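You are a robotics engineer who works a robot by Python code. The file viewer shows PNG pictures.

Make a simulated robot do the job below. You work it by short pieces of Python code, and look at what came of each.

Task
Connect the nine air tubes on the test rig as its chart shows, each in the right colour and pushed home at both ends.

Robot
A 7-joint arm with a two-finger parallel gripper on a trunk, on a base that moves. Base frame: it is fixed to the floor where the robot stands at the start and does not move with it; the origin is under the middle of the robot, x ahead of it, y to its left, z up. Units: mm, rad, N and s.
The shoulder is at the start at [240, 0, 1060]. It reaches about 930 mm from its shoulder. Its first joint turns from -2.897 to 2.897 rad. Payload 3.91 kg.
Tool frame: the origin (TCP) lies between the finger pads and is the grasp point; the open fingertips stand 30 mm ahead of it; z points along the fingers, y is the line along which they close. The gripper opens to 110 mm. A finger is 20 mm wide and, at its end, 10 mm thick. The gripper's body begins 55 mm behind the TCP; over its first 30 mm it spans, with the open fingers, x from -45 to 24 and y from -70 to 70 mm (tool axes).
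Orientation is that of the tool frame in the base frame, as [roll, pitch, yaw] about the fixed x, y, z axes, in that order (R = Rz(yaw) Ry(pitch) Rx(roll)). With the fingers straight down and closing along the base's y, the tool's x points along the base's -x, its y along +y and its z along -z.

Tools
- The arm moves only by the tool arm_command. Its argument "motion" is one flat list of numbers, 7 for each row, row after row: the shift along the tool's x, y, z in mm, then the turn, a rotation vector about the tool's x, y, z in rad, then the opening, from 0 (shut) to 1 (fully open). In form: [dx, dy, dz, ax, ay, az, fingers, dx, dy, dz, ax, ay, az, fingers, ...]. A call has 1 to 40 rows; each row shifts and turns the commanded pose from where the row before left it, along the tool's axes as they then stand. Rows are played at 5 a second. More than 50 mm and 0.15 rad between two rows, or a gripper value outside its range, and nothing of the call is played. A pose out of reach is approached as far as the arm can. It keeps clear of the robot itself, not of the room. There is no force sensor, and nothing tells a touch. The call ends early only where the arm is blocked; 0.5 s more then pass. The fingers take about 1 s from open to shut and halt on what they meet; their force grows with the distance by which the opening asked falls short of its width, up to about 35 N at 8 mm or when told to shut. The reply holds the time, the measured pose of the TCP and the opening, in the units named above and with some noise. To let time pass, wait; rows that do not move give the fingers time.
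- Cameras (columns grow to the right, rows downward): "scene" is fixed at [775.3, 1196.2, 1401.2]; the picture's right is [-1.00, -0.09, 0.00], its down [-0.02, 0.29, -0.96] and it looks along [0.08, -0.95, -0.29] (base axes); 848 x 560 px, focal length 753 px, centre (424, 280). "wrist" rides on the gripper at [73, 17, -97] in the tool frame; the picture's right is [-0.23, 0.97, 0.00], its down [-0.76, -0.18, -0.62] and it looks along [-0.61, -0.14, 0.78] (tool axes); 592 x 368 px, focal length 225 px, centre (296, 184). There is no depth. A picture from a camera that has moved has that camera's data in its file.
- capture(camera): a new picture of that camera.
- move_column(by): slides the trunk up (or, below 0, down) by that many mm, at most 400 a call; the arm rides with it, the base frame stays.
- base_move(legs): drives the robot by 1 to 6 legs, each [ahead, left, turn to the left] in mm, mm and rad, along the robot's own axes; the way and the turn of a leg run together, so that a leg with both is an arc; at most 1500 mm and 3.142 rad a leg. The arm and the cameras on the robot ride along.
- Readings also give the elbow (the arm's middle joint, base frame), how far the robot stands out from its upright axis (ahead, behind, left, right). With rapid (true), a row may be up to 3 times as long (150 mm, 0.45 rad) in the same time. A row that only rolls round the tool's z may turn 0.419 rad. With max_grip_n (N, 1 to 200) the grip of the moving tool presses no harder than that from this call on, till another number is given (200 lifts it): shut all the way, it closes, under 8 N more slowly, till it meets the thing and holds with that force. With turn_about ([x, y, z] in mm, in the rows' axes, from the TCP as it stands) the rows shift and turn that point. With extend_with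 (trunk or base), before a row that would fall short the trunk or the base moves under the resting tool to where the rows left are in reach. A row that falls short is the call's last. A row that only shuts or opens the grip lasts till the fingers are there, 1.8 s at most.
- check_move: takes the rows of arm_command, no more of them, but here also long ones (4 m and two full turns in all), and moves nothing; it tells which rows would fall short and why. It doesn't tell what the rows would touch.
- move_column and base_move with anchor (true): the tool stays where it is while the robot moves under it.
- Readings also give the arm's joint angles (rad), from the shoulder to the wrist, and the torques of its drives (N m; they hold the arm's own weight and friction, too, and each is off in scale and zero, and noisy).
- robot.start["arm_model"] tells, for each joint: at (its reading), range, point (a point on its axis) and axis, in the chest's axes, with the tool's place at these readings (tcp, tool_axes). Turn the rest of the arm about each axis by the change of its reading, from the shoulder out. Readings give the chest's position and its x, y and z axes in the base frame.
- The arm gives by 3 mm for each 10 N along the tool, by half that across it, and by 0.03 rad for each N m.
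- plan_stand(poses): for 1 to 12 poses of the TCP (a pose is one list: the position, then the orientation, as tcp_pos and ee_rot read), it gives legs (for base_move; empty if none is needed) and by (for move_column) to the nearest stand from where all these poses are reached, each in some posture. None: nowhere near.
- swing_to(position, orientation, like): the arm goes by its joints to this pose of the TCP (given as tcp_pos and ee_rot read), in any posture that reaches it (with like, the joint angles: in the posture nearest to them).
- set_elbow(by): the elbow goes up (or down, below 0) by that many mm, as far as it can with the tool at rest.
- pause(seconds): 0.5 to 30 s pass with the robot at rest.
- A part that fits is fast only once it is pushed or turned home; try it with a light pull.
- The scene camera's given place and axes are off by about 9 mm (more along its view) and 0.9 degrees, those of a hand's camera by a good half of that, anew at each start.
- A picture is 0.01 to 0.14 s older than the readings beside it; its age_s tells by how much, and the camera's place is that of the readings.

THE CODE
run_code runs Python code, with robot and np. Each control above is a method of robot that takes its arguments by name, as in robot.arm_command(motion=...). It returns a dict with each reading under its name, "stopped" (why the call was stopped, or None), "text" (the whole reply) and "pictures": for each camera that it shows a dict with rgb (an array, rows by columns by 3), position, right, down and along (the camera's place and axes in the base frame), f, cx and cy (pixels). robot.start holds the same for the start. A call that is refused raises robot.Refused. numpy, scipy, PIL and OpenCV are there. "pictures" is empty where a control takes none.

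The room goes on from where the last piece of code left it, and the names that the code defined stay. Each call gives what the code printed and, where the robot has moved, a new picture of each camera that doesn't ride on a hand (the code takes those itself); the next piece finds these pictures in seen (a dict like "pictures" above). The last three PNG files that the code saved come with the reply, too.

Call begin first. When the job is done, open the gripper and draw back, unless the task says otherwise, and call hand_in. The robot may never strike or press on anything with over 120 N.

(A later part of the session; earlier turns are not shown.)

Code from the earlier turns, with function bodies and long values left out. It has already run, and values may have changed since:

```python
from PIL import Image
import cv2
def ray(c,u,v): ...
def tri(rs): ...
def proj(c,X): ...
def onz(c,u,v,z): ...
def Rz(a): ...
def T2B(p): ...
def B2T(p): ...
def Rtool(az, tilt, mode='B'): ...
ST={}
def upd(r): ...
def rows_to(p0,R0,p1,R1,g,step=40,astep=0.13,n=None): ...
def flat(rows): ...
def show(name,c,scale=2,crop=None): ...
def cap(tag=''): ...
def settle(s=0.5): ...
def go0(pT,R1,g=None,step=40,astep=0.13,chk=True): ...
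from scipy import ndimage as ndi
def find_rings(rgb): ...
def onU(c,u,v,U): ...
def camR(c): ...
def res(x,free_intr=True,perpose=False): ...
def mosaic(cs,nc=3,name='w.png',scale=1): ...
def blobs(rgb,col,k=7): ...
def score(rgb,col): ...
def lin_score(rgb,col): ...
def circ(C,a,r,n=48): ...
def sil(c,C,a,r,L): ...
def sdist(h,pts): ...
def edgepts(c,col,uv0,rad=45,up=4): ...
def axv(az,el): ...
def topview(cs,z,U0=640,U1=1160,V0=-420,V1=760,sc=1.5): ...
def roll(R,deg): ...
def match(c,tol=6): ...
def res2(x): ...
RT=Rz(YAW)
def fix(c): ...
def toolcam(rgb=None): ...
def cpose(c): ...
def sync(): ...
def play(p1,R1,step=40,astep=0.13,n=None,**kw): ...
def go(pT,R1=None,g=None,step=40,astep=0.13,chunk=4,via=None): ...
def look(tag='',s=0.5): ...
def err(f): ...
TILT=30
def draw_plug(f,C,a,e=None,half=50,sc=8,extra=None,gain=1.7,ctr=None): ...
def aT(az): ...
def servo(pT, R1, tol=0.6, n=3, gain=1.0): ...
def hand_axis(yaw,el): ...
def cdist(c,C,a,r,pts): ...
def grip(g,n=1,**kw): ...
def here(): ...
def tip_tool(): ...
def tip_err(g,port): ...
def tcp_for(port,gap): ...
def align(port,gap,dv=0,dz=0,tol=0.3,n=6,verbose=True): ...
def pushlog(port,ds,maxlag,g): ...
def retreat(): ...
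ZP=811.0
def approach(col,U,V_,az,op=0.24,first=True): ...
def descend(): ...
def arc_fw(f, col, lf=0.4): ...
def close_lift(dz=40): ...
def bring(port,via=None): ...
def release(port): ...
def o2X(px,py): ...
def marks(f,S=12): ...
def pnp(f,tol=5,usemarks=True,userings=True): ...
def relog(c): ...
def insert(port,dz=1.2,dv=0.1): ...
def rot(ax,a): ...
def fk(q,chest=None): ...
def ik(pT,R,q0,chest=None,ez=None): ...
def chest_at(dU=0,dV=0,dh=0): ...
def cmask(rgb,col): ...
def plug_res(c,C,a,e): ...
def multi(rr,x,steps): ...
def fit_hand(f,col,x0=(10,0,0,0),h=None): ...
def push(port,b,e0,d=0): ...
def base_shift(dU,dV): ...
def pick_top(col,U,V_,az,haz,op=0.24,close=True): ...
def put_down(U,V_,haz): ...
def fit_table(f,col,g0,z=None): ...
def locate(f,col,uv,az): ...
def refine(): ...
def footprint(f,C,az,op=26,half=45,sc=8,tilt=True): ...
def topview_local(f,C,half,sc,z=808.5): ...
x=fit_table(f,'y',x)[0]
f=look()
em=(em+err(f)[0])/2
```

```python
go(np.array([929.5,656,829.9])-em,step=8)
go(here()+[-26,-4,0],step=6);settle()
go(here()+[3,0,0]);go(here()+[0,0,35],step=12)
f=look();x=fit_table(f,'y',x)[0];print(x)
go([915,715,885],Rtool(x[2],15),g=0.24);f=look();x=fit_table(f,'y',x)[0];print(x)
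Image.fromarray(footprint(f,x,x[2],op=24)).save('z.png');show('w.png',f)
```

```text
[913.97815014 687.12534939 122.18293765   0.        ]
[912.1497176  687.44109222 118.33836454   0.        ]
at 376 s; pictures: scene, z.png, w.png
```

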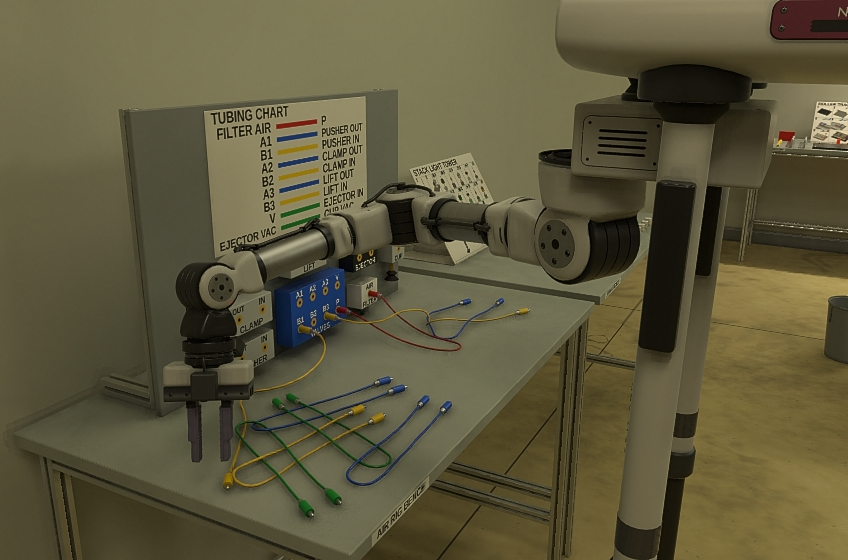

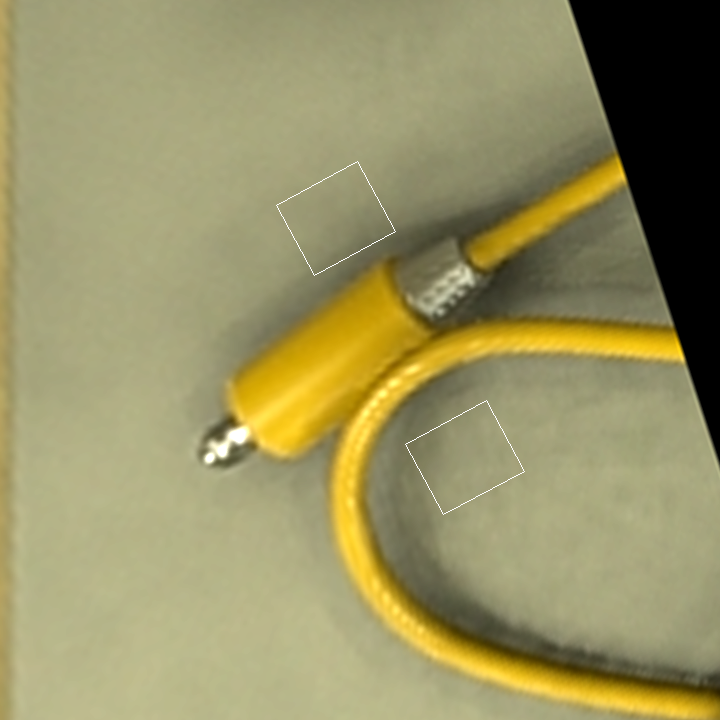

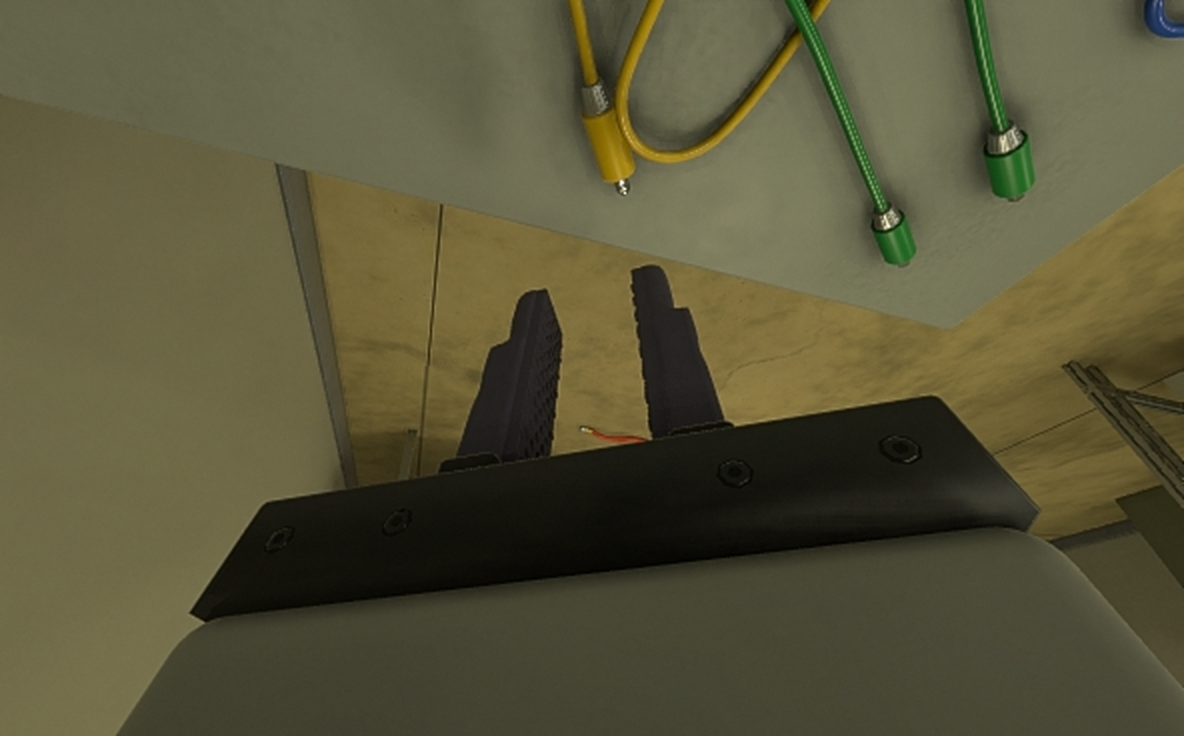

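```python
def edgepts(c,col,uv0,rad=45,up=4):
    H,Wd=c['rgb'].shape[:2]
    x0,y0=int(max(0,uv0[0]-rad)),int(max(0,uv0[1]-rad));x1,y1=int(min(Wd,uv0[0]+rad)),int(min(H,uv0[1]+rad))
    sub=c['rgb'][y0:y1,x0:x1];sc=lin_score(sub,col);m0=cmask(sub,col)
    lab,n=ndi.label(cv2.morphologyEx(m0.astype(np.uint8),cv2.MORPH_OPEN,np.ones((3,3),np.uint8)))
    if n==0:return np.zeros((0,2))
    d=ndi.distance_transform_edt(lab==0,return_indices=True)[1];iy,ix=int(np.clip(uv0[1]-y0,0,y1-y0-1)),int(np.clip(uv0[0]-x0,0,x1-x0-1))
    k=lab[d[0][iy,ix],d[1][iy,ix]];m=lab==k
    holes,nh=ndi.label(ndi.binary_fill_holes(m)&~m)
    for i in range(nh):
        if (holes==i+1).sum()<120:m|=holes==i+1
    core=cv2.morphologyEx(m.astype(np.uint8),cv2.MORPH_OPEN,cv2.getStructuringElement(cv2.MORPH_ELLIPSE,(11,11)))>0
    near=ndi.binary_dilation(core,iterations=5) if core.any() else m|True
    inner=ndi.binary_erosion(m,iterations=1)
    if inner.sum()<5:return np.zeros((0,2))
    outer=~ndi.binary_dilation(m,iterations=2)
    w=ndi.gaussian_filter(inner*1.,1.5)+1e-9;lin=ndi.gaussian_filter(sc*inner,1.5)/w
    w=ndi.gaussian_filter(outer*1.,1.5)+1e-9;lo=ndi.gaussian_filter(sc*outer,1.5)/w
    al=(sc-lo)/np.maximum(lin-lo,3);al[ndi.binary_erosion(m,iterations=2)]=1;al[outer]=0
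    big=cv2.resize(al,None,fx=up,fy=up,interpolation=cv2.INTER_LINEAR)
    cs,_=cv2.findContours((big>0.5).astype(np.uint8),cv2.RETR_EXTERNAL,cv2.CHAIN_APPROX_NONE)
    q=max(cs,key=len)[:,0,:];q=q[near[q[:,1]//up,q[:,0]//up]].astype(float)
    ctr=q.mean(0);dv=q-ctr;q=q+0.45*dv/np.linalg.norm(dv,axis=1,keepdims=True)
    q=(q+0.5)/up+[x0,y0]
    q=q[(q[:,0]>x0+1)&(q[:,0]<x1-1)&(q[:,1]>y0+1)&(q[:,1]<y1-1)]
    return q[::3]
go([913,688,868],Rtool(128,0),g=0.2);f=look();em=err(f)[0];x,e,q=fit_table(f,'y',[913,689,128]);print(x,q,em)
Image.fromarray(np.hstack([draw_plug(f,T2B([x[0],x[1],ZP]),axv(x[2],0),e,half=45),footprint(f,x,x[2],op=22,tilt=False)])).save('z.png')
```

```text
[911.5681589  688.52350162 127.8547587    0.        ] 0.48412698412698413 [-1.53 -1.3  -0.09]
at 378 s; pictures: scene, z.png
```

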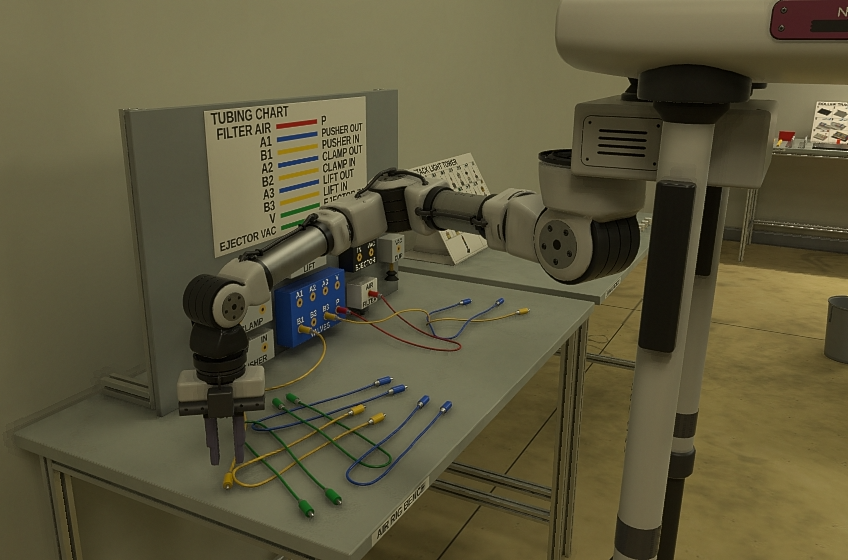

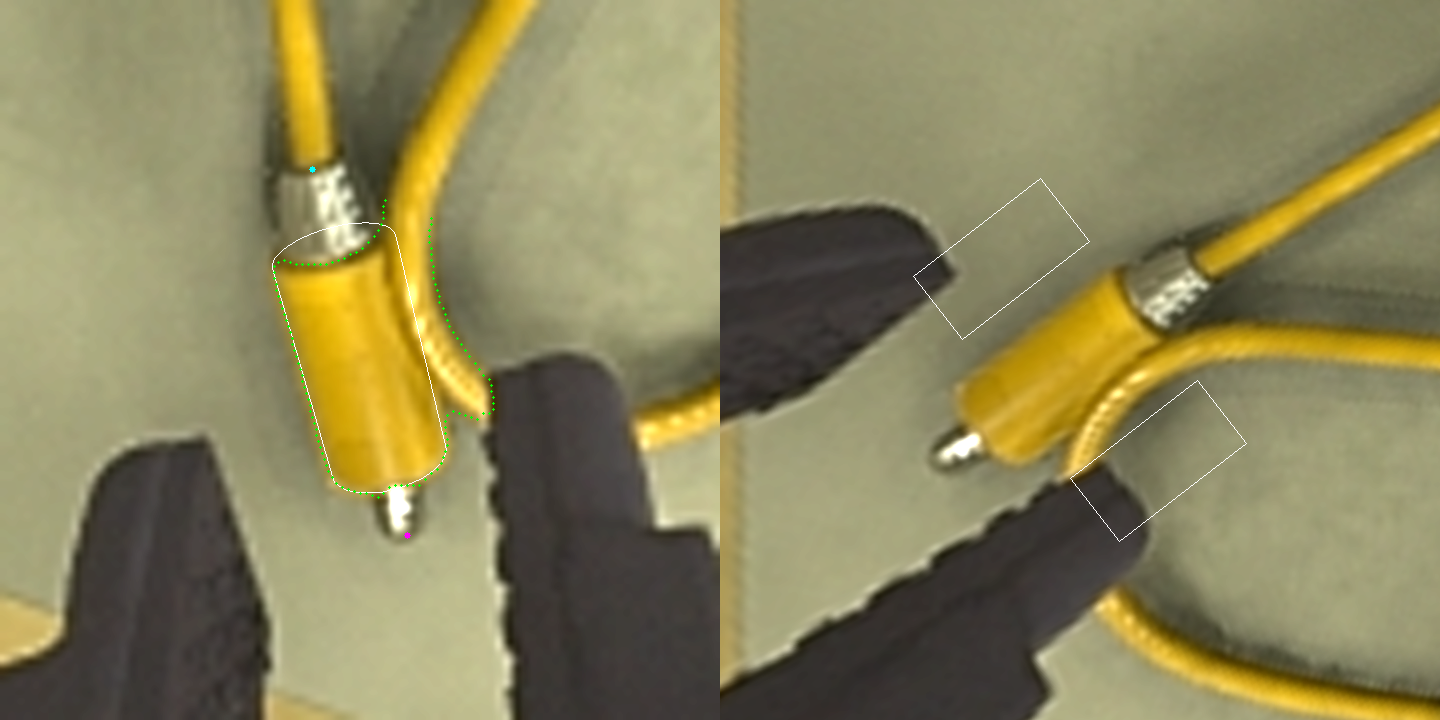

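```python
go(np.array([938.5,648,868])-em*[1,1,0],Rtool(122,0),g=0.11)
go(np.array([938.5,648,842])-em*[1,1,0],step=12);f=look();em=(em+err(f)[0])/2
t1=draw_plug(f,None,None,half=50,sc=6,ctr=(292,135))
go(np.array([938.5,648,829.6])-em,step=8);grip(0.06);grip(0.025,4);f=look();print(ST['r']['opening'])
t2=draw_plug(f,None,None,half=50,sc=6,ctr=(292,135))
go(here()+[12,6,2],step=6);f=look();t3=draw_plug(f,None,None,half=50,sc=6,ctr=(292,135))
Image.fromarray(np.hstack([t1,t2,t3])).save('z.png');show('w.png',f)
```

```text
3.7
at 385 s; pictures: scene, z.png, w.png
```

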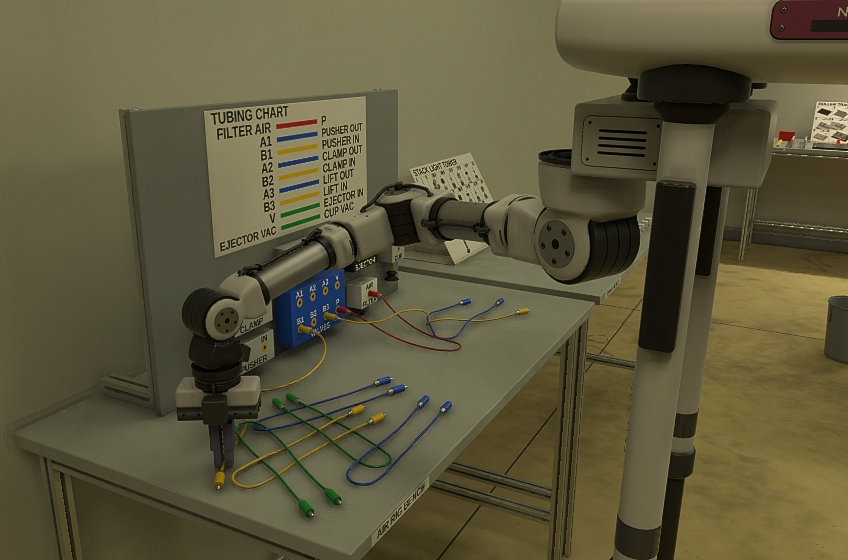

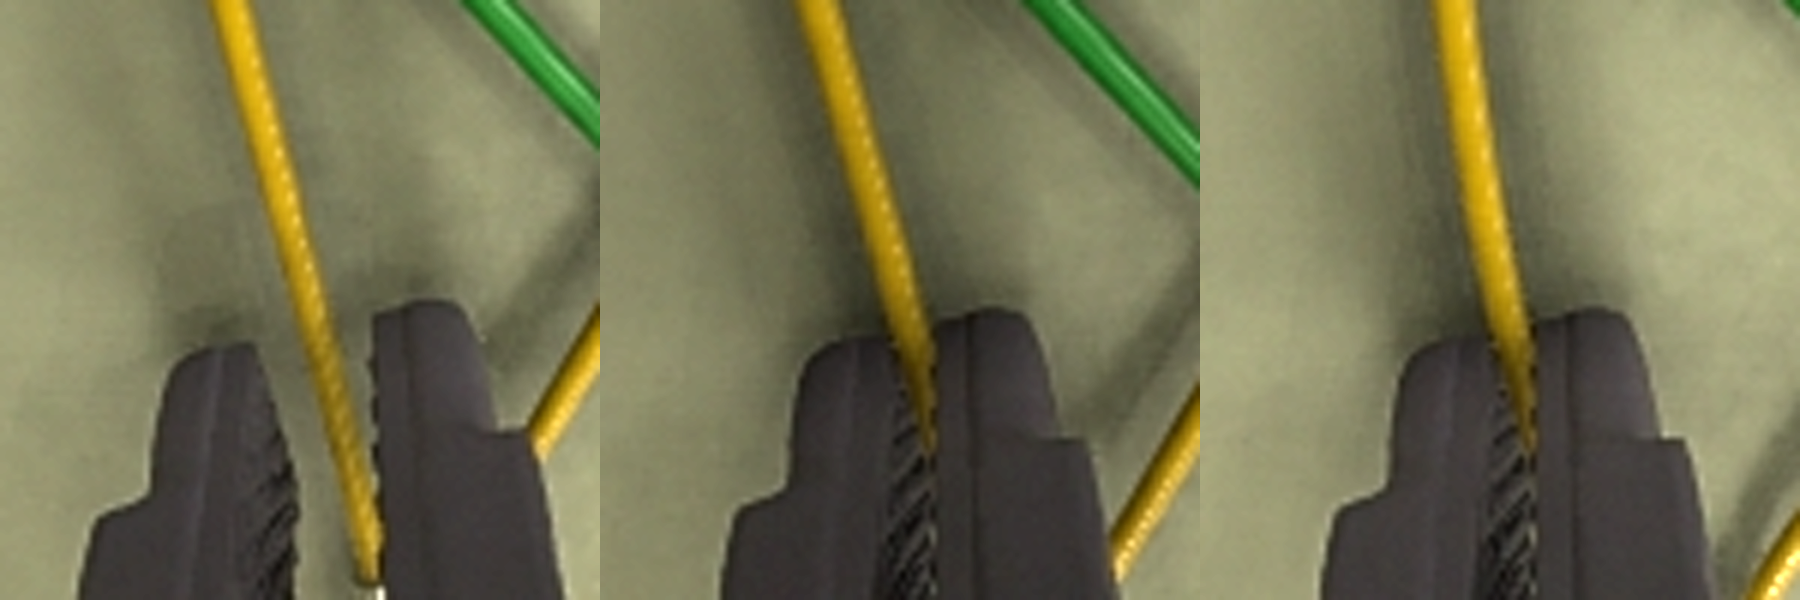

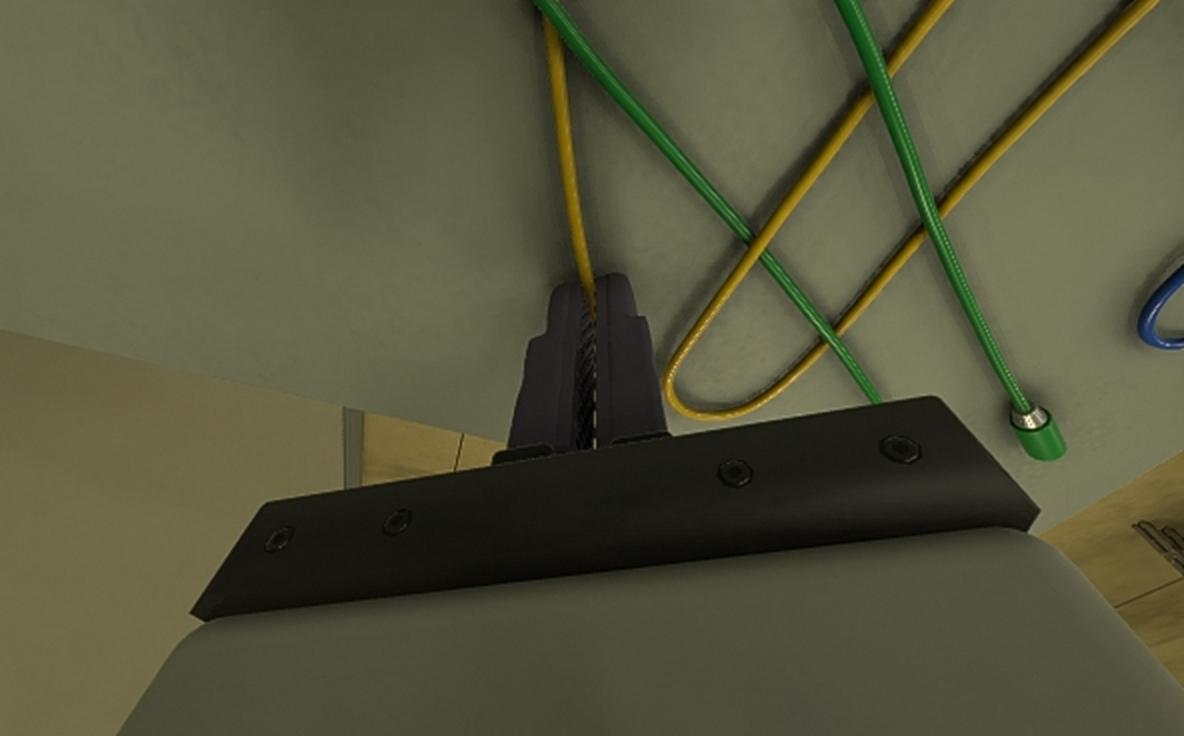

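```python
go([1000,630,832],Rtool(112,0),step=8);go([1045,612,830],Rtool(95,0),step=8);settle()
grip(0.12,2);go(here()+[0,0,40],step=12)
go([1000,600,960],Rtool(30,-5),g=1.0);go([1000,580,990],Rtool(0,-12));f=look();show('w.png',f)
```

```text
at 398 s; pictures: scene, w.png
```

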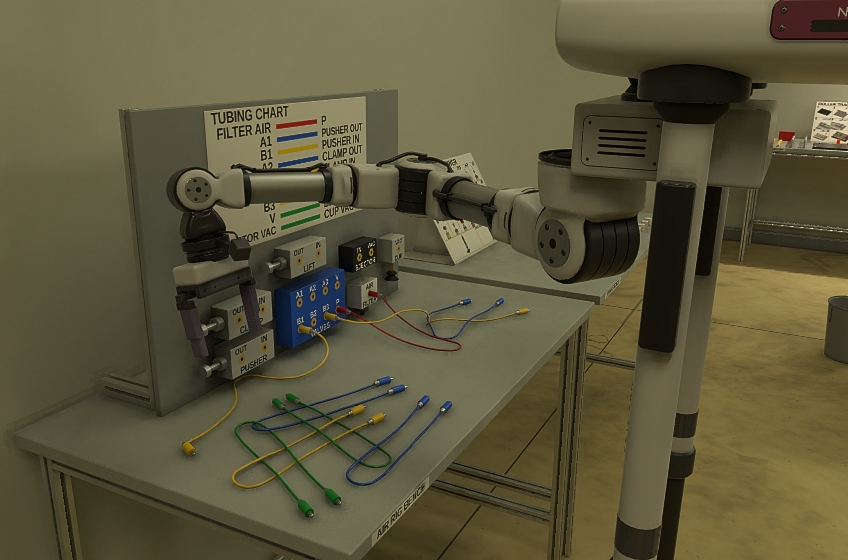

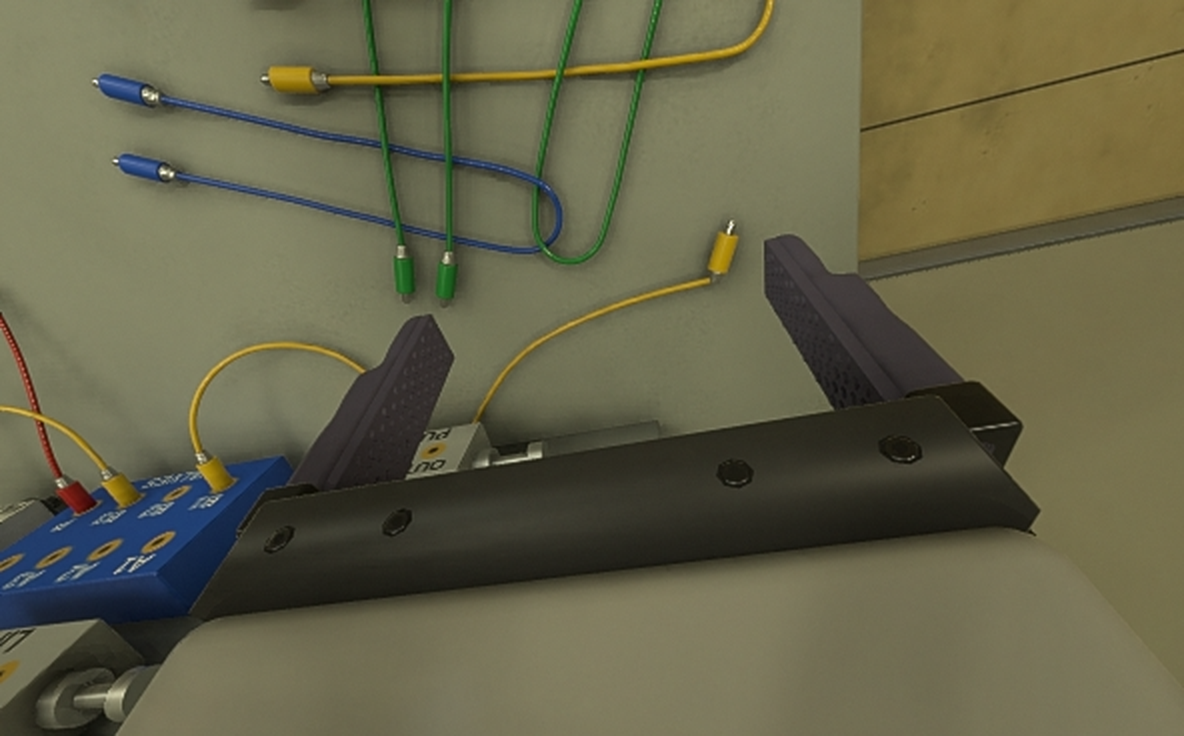

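```python
x=locate(f,'y',(362,126),165)
go([1000,650,940],Rtool(85,0),g=0.24);go([x[0],x[1],900],Rtool(x[2],0));print(ST['r']['joint angles'])
pick_top('y',x[0],x[1],x[2],x[2])
put_down(980,655,95)
go([975,640,900],Rtool(95,15));f=look();x=fit_table(f,'y',[980,655,95])[0];print(x);show('w.png',f)
```

```text
y [1025.9  650.1  156.4    0. ] 0.96
[0.44, 1.464, -1.588, 1.517, 1.468, -1.552, -1.63]
 hover [1025.3  649.8  155.8    0. ] 0.73 [0.438, 1.452, -1.623, 1.51, 1.459, -1.515, -1.63] [900.1, -10.8, 1108.1]
 low [1025.2  649.9  155.3    0. ] 0.47
 opening 11.3
[977.82546585 651.96087248  94.41910949   0.        ]
at 423 s; pictures: scene, w.png
```

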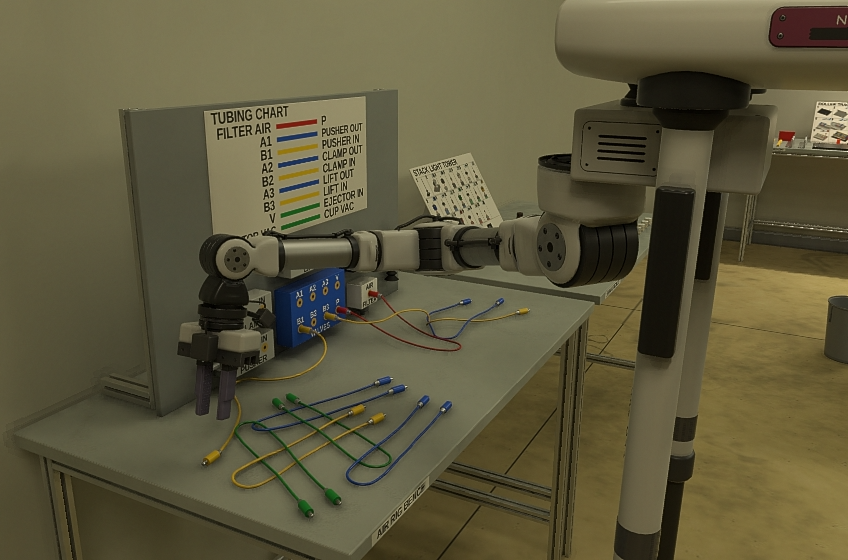

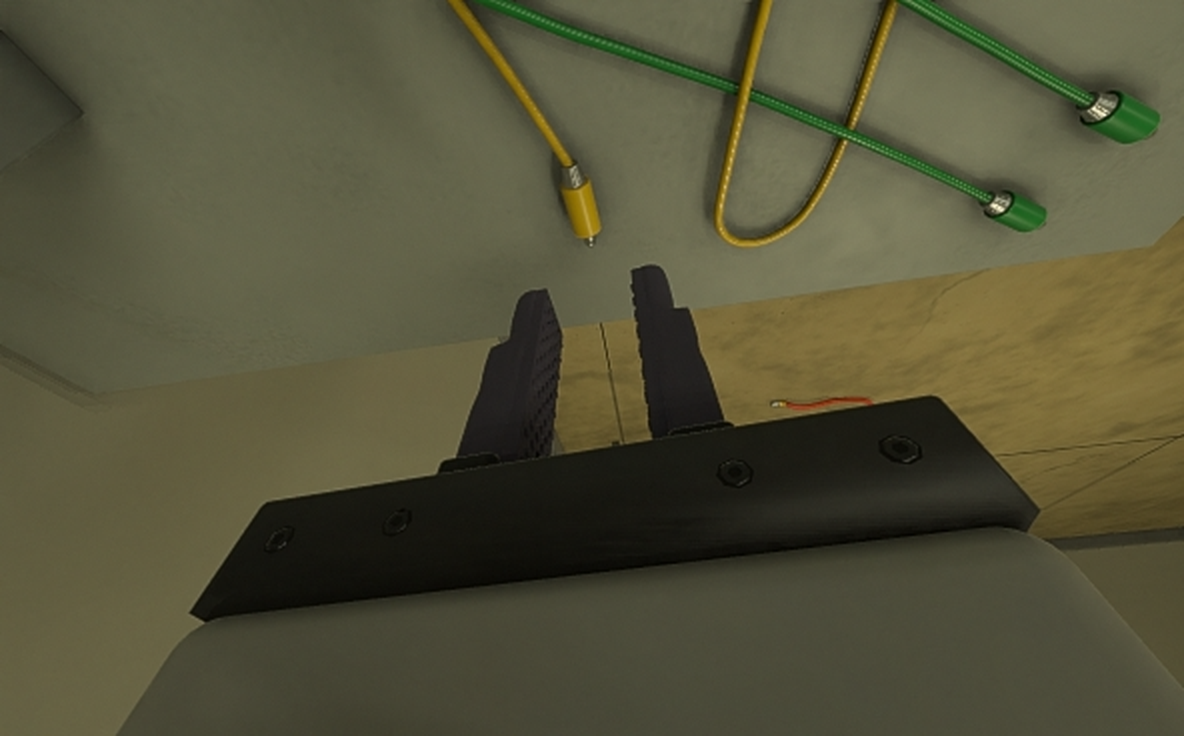

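```python
approach('y',*x[:3]);descend();refine();close_lift(60)
go([930,560,910],Rtool(65,TILT),step=20,astep=0.1)
go([900,430,910],Rtool(25,TILT),step=20,astep=0.1)
go([960,370,890],Rtool(0,TILT),step=20,astep=0.1);f=look();print(arc_fw(f,'y'));show('w.png',f)
```

```text
hover [979.  649.1  93.8   0. ] 0.7 [0.763, 1.166, -1.487, 1.768, 1.51, -1.311, -0.686] [800.7, -61.2, 1015.6]
 low [978.9 651.1  94.1   0. ] 0.67 [1.11 0.   0.92]
 near [ 8.64  0.17 -0.67  0.  ] 0.71 [ 0.4  -2.4   0.25]
 down [ 8.57 -0.08 -0.56  0.  ] 0.71 (array([-0.3 , -1.13,  1.58]), array([ 0.0017, -0.0005,  0.0018]))
 arc 8.43 8.66 8.65 opening 11.1
elbow low [728.1, -91.0, 1010.6]
8.88401166580374
at 441 s; pictures: scene, z.png, w.png
```

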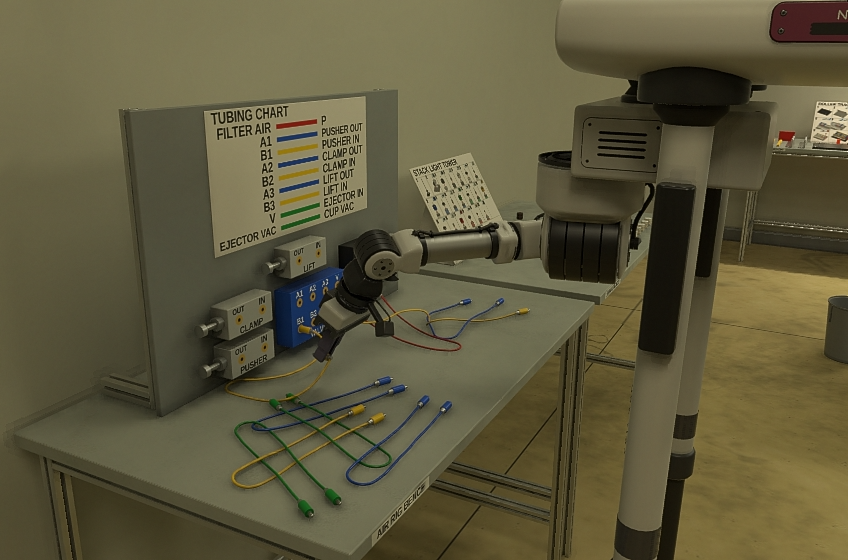

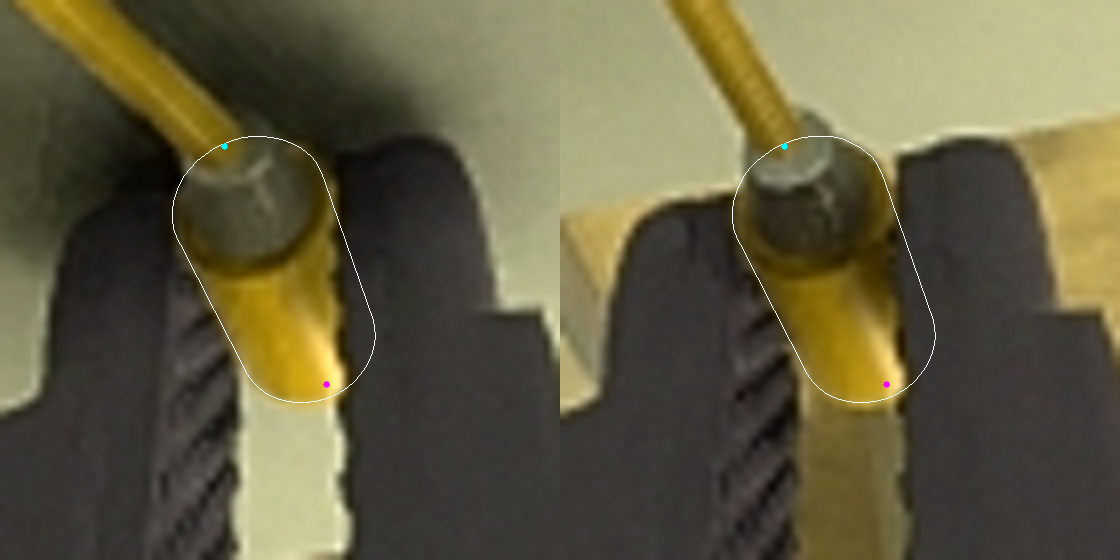

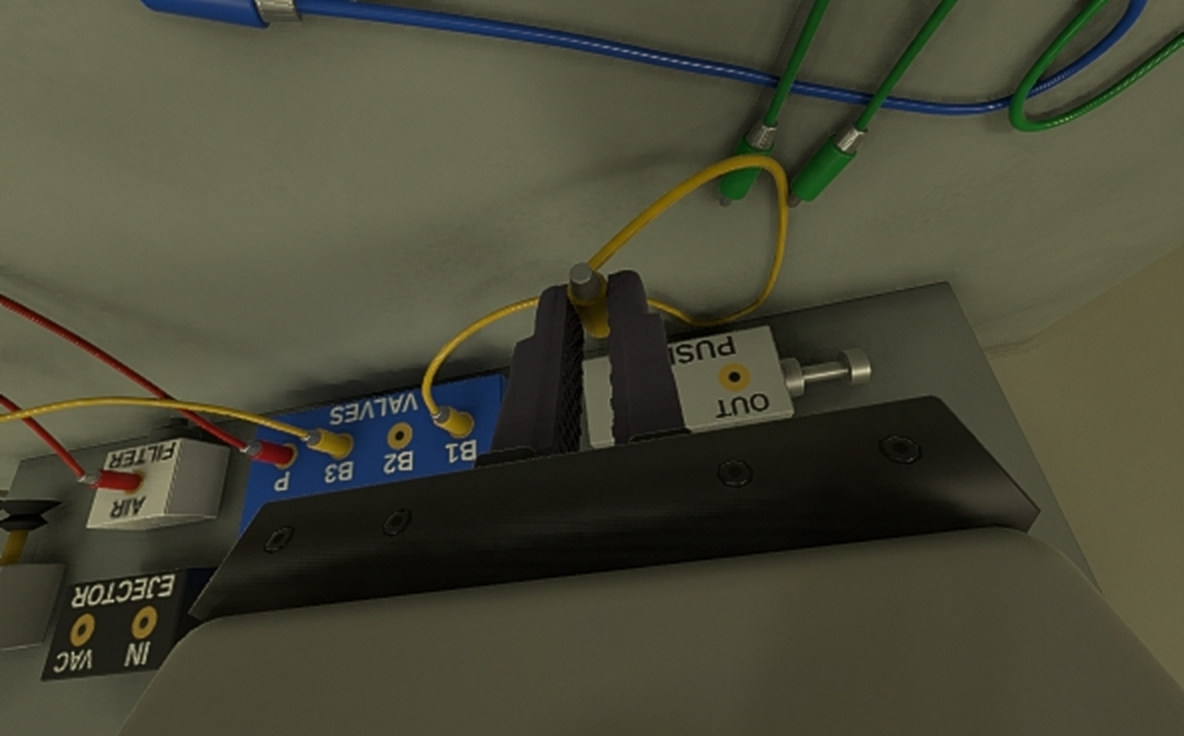

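```python
g=bring('PU_IN');insert('PU_IN',dz=1.5);release('PU_IN')
go([950,400,980],Rtool(0,0),g=1.0);f1=look();go([860,470,1000],Rtool(0,-12));f=look();show('w.png',f)
Image.fromarray(topview([f1,f],ZP,U0=660,U1=1140,V0=60,V1=760,sc=2)).save('top.png')
```

```text
bring 26 0.078 ['PU_OUT', 'B2', 'A3', 'V'] [-11.56  -1.23   0.45] [672.4, -124.9, 1077.4] [1.173, 1.368, -1.674, 1.857, 0.981, -1.148, 0.801]
 start [-3.28  0.36  1.19] 25
 depth/lag -1.1/-0.2 0.9/-0.2 2.3/0.4 3.2/1.5 4.2/2.5 5.3/3.4 6.2/4.5 9.6/3.2 10.1/4.6 10.2/6.5 [10.19  0.13  1.71]
 pull [10.15  0.17  1.82] [-0.0014 -0.0039 -0.0038]
 reseat [10.17  0.13  1.73]
at 466 s; pictures: scene, z.png, w.png, top.png
```

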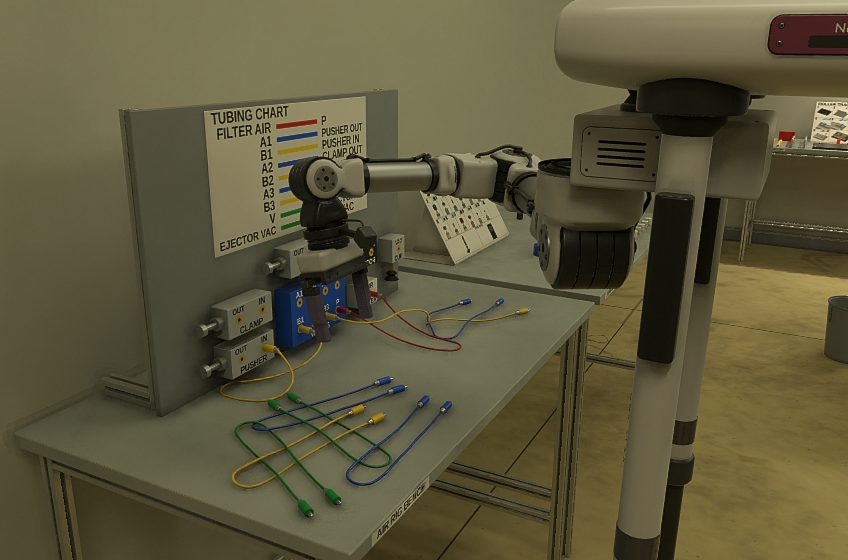

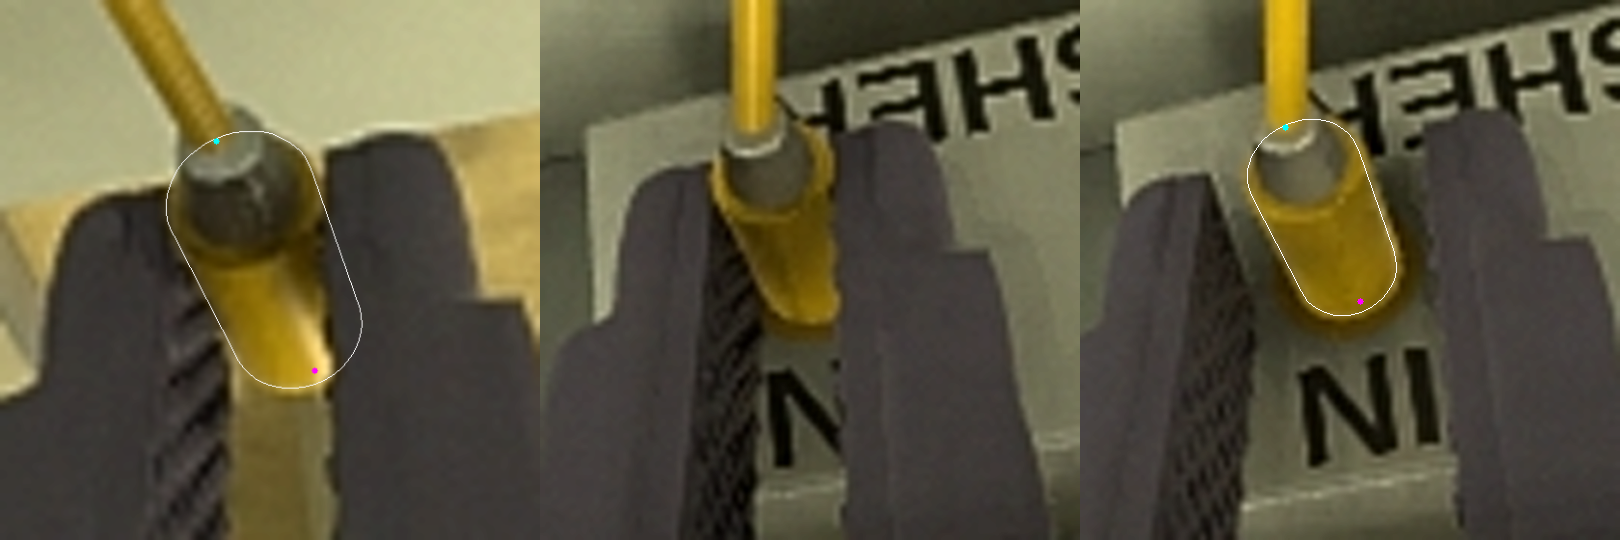

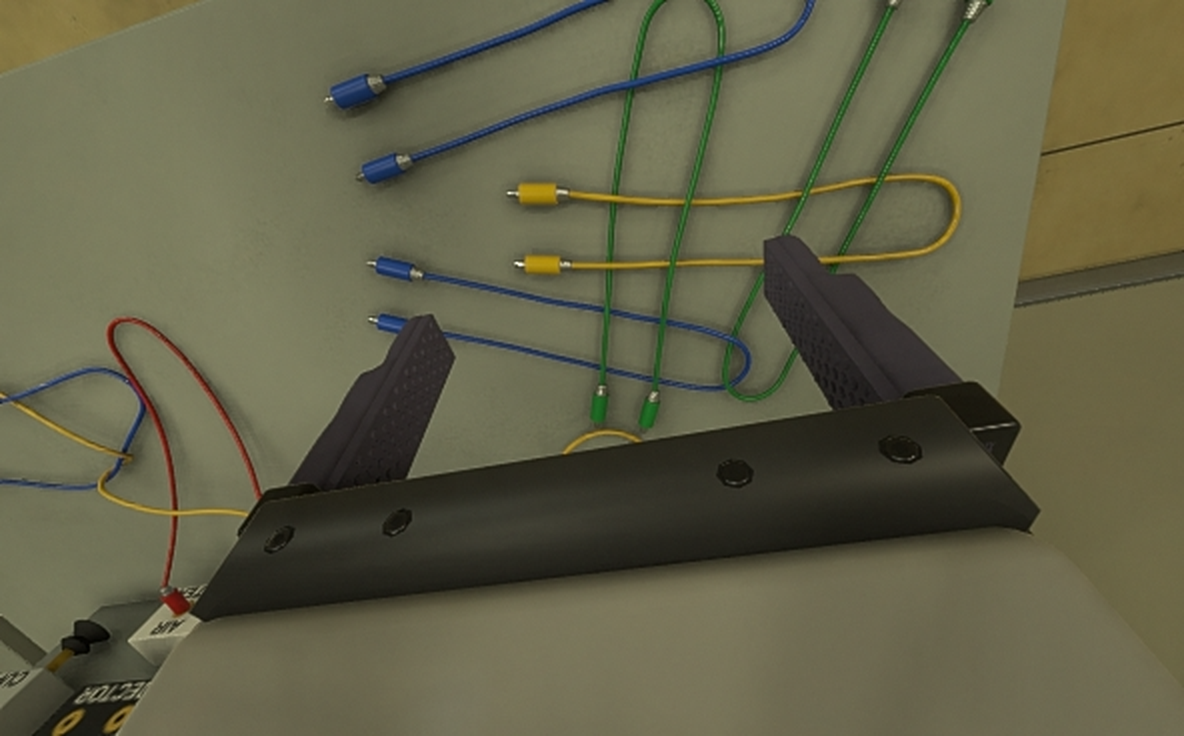

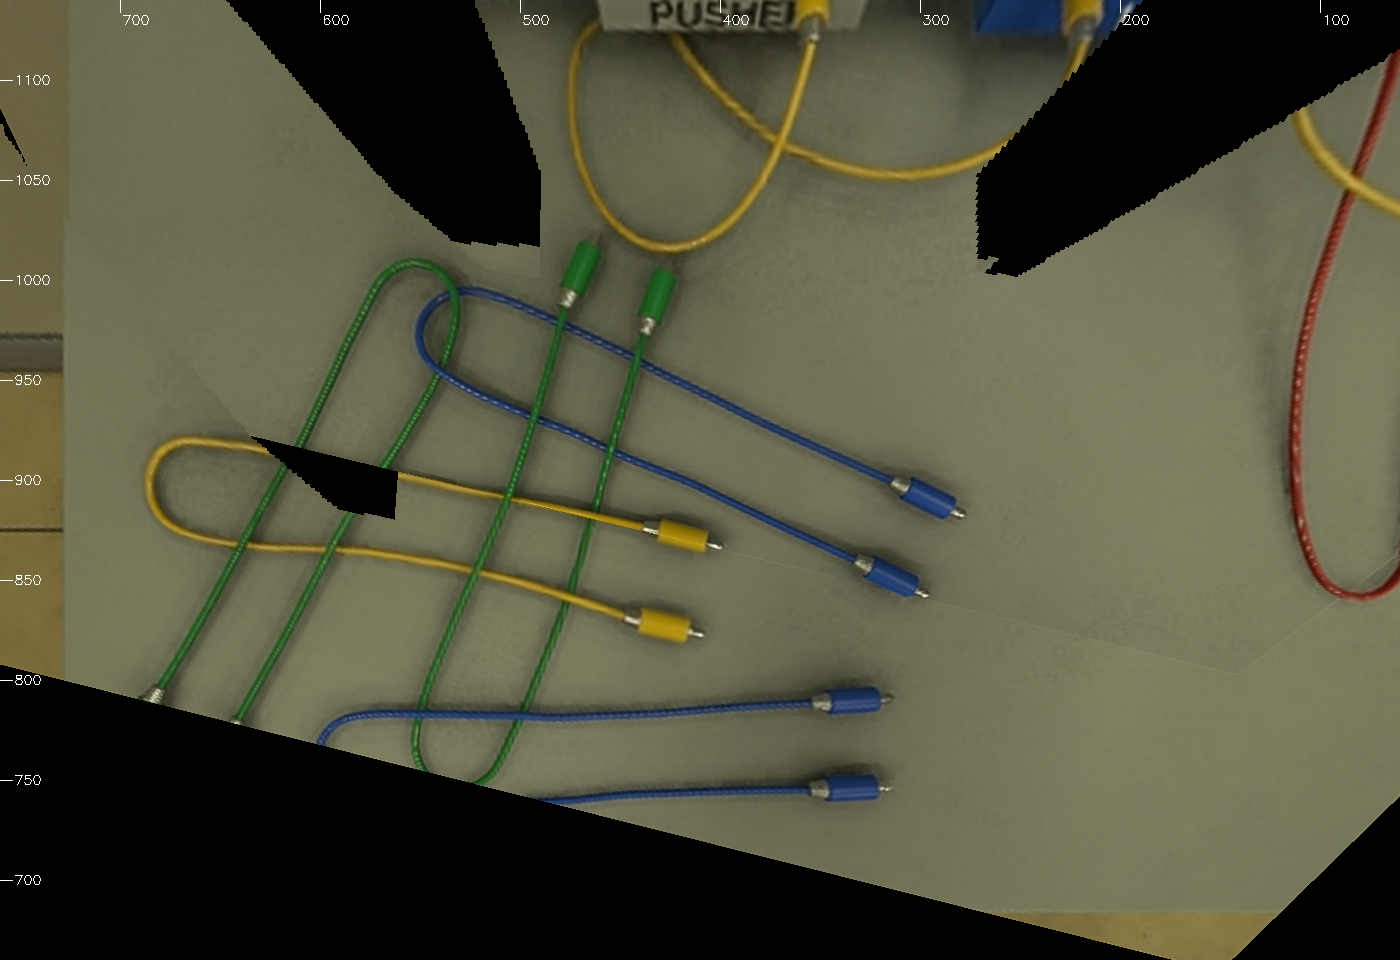

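```python
go([990,470,930],Rtool(-15,20),g=0.22)
approach('g',1007,468,-17,op=0.22);descend();refine()
```

```text
hover [1005.3  470.7  -24.6    0. ] 0.76 [0.972, 1.471, -1.806, 2.087, 0.836, -1.377, 1.55] [741.0, -114.0, 1119.8]
 low [1002.   471.5  -24.8    0. ] 0.76 [-1.67 -1.9   0.7 ]
 near [6.33 0.25 0.02 0.  ] 0.7 [ 0.03 -2.44 -0.18]
 down [ 6.35  0.3  -0.28  0.  ] 0.67 (array([ 0.77, -0.57,  1.11]), array([-0.0038, -0.0018,  0.0024]))
 refine [ 8.9   0.08 -0.63  0.  ] 0.73
at 476 s; pictures: scene, z.png, w.png
```

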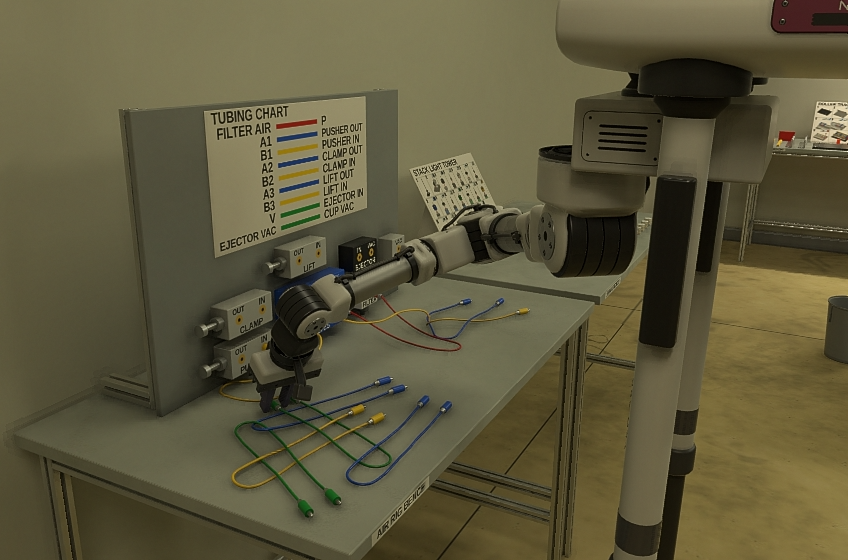

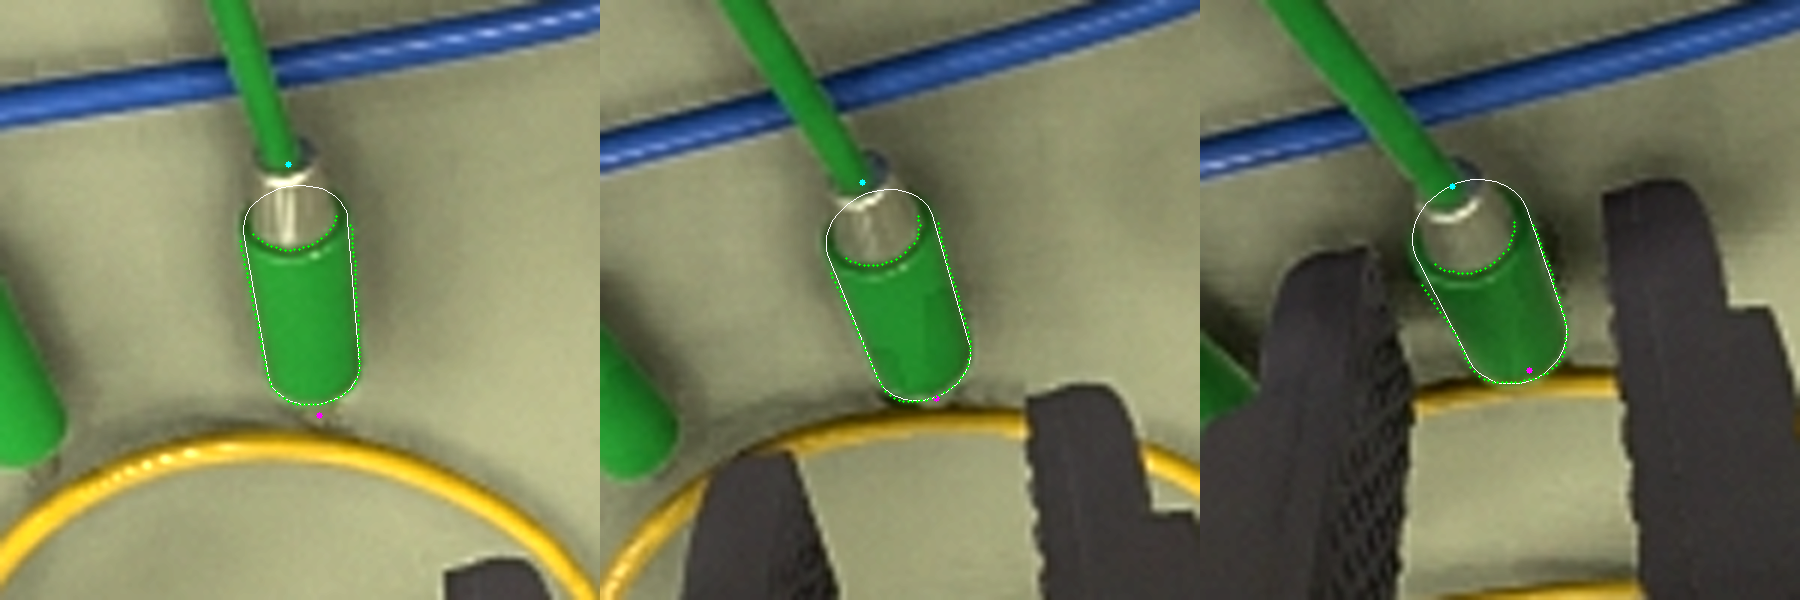

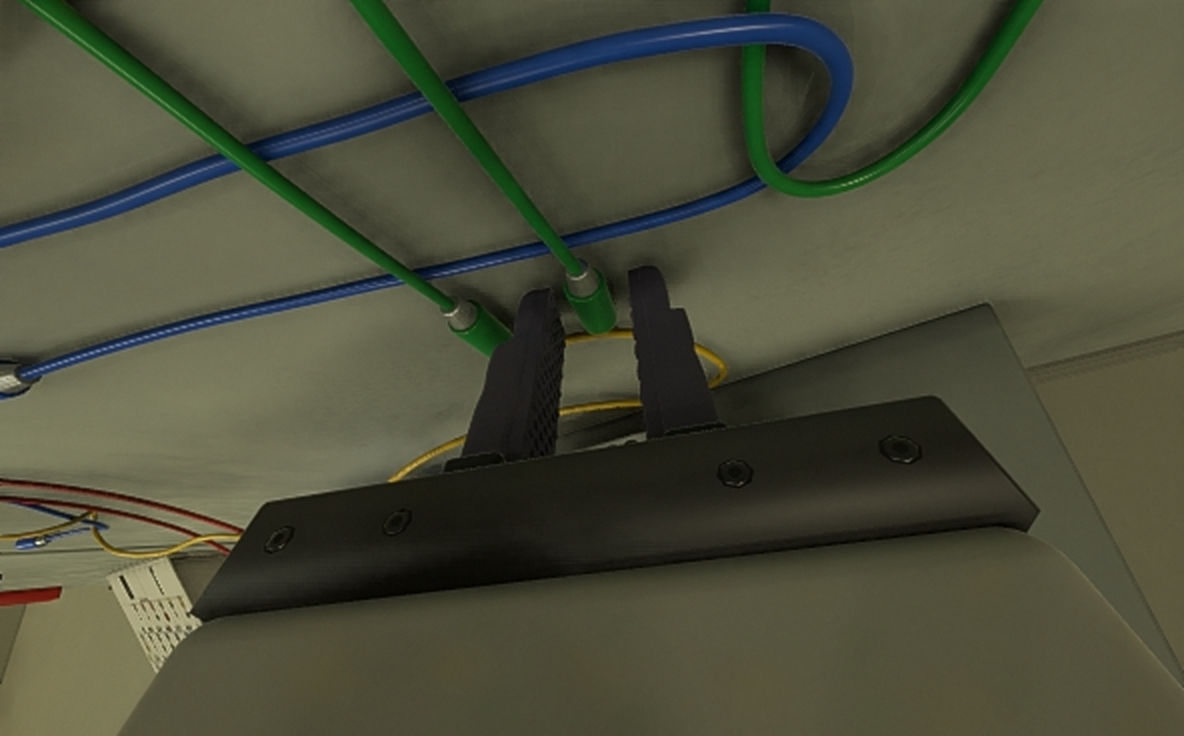

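```python
def scene(): return robot.capture(camera='scene')['pictures']['scene']
close_lift(60);sn=[]
for pT,az in [([970,360,930],-30),([950,240,930],-30),([930,130,930],-25)]:
    go(pT,Rtool(az,TILT),step=16);settle();sn.append(scene()['rgb'][270:530,170:560]);print(ST['r']['elbow'],ST['r']['joint angles'])
mosaic(sn,2,scale=2.2,name='s.png')
```

```text
arc 8.15 7.87 9.03 opening 11.1
[650.4, -131.2, 1124.0] [1.237, 1.497, -1.66, 2.173, 0.942, -1.497, 1.506]
[548.6, -126.3, 1122.4] [1.517, 1.482, -1.665, 2.126, 0.962, -1.34, 1.216]
[483.0, -99.5, 1121.5] [1.709, 1.47, -1.642, 1.983, 1.077, -1.168, 0.815]
at 489 s; pictures: scene, z.png, s.png
```

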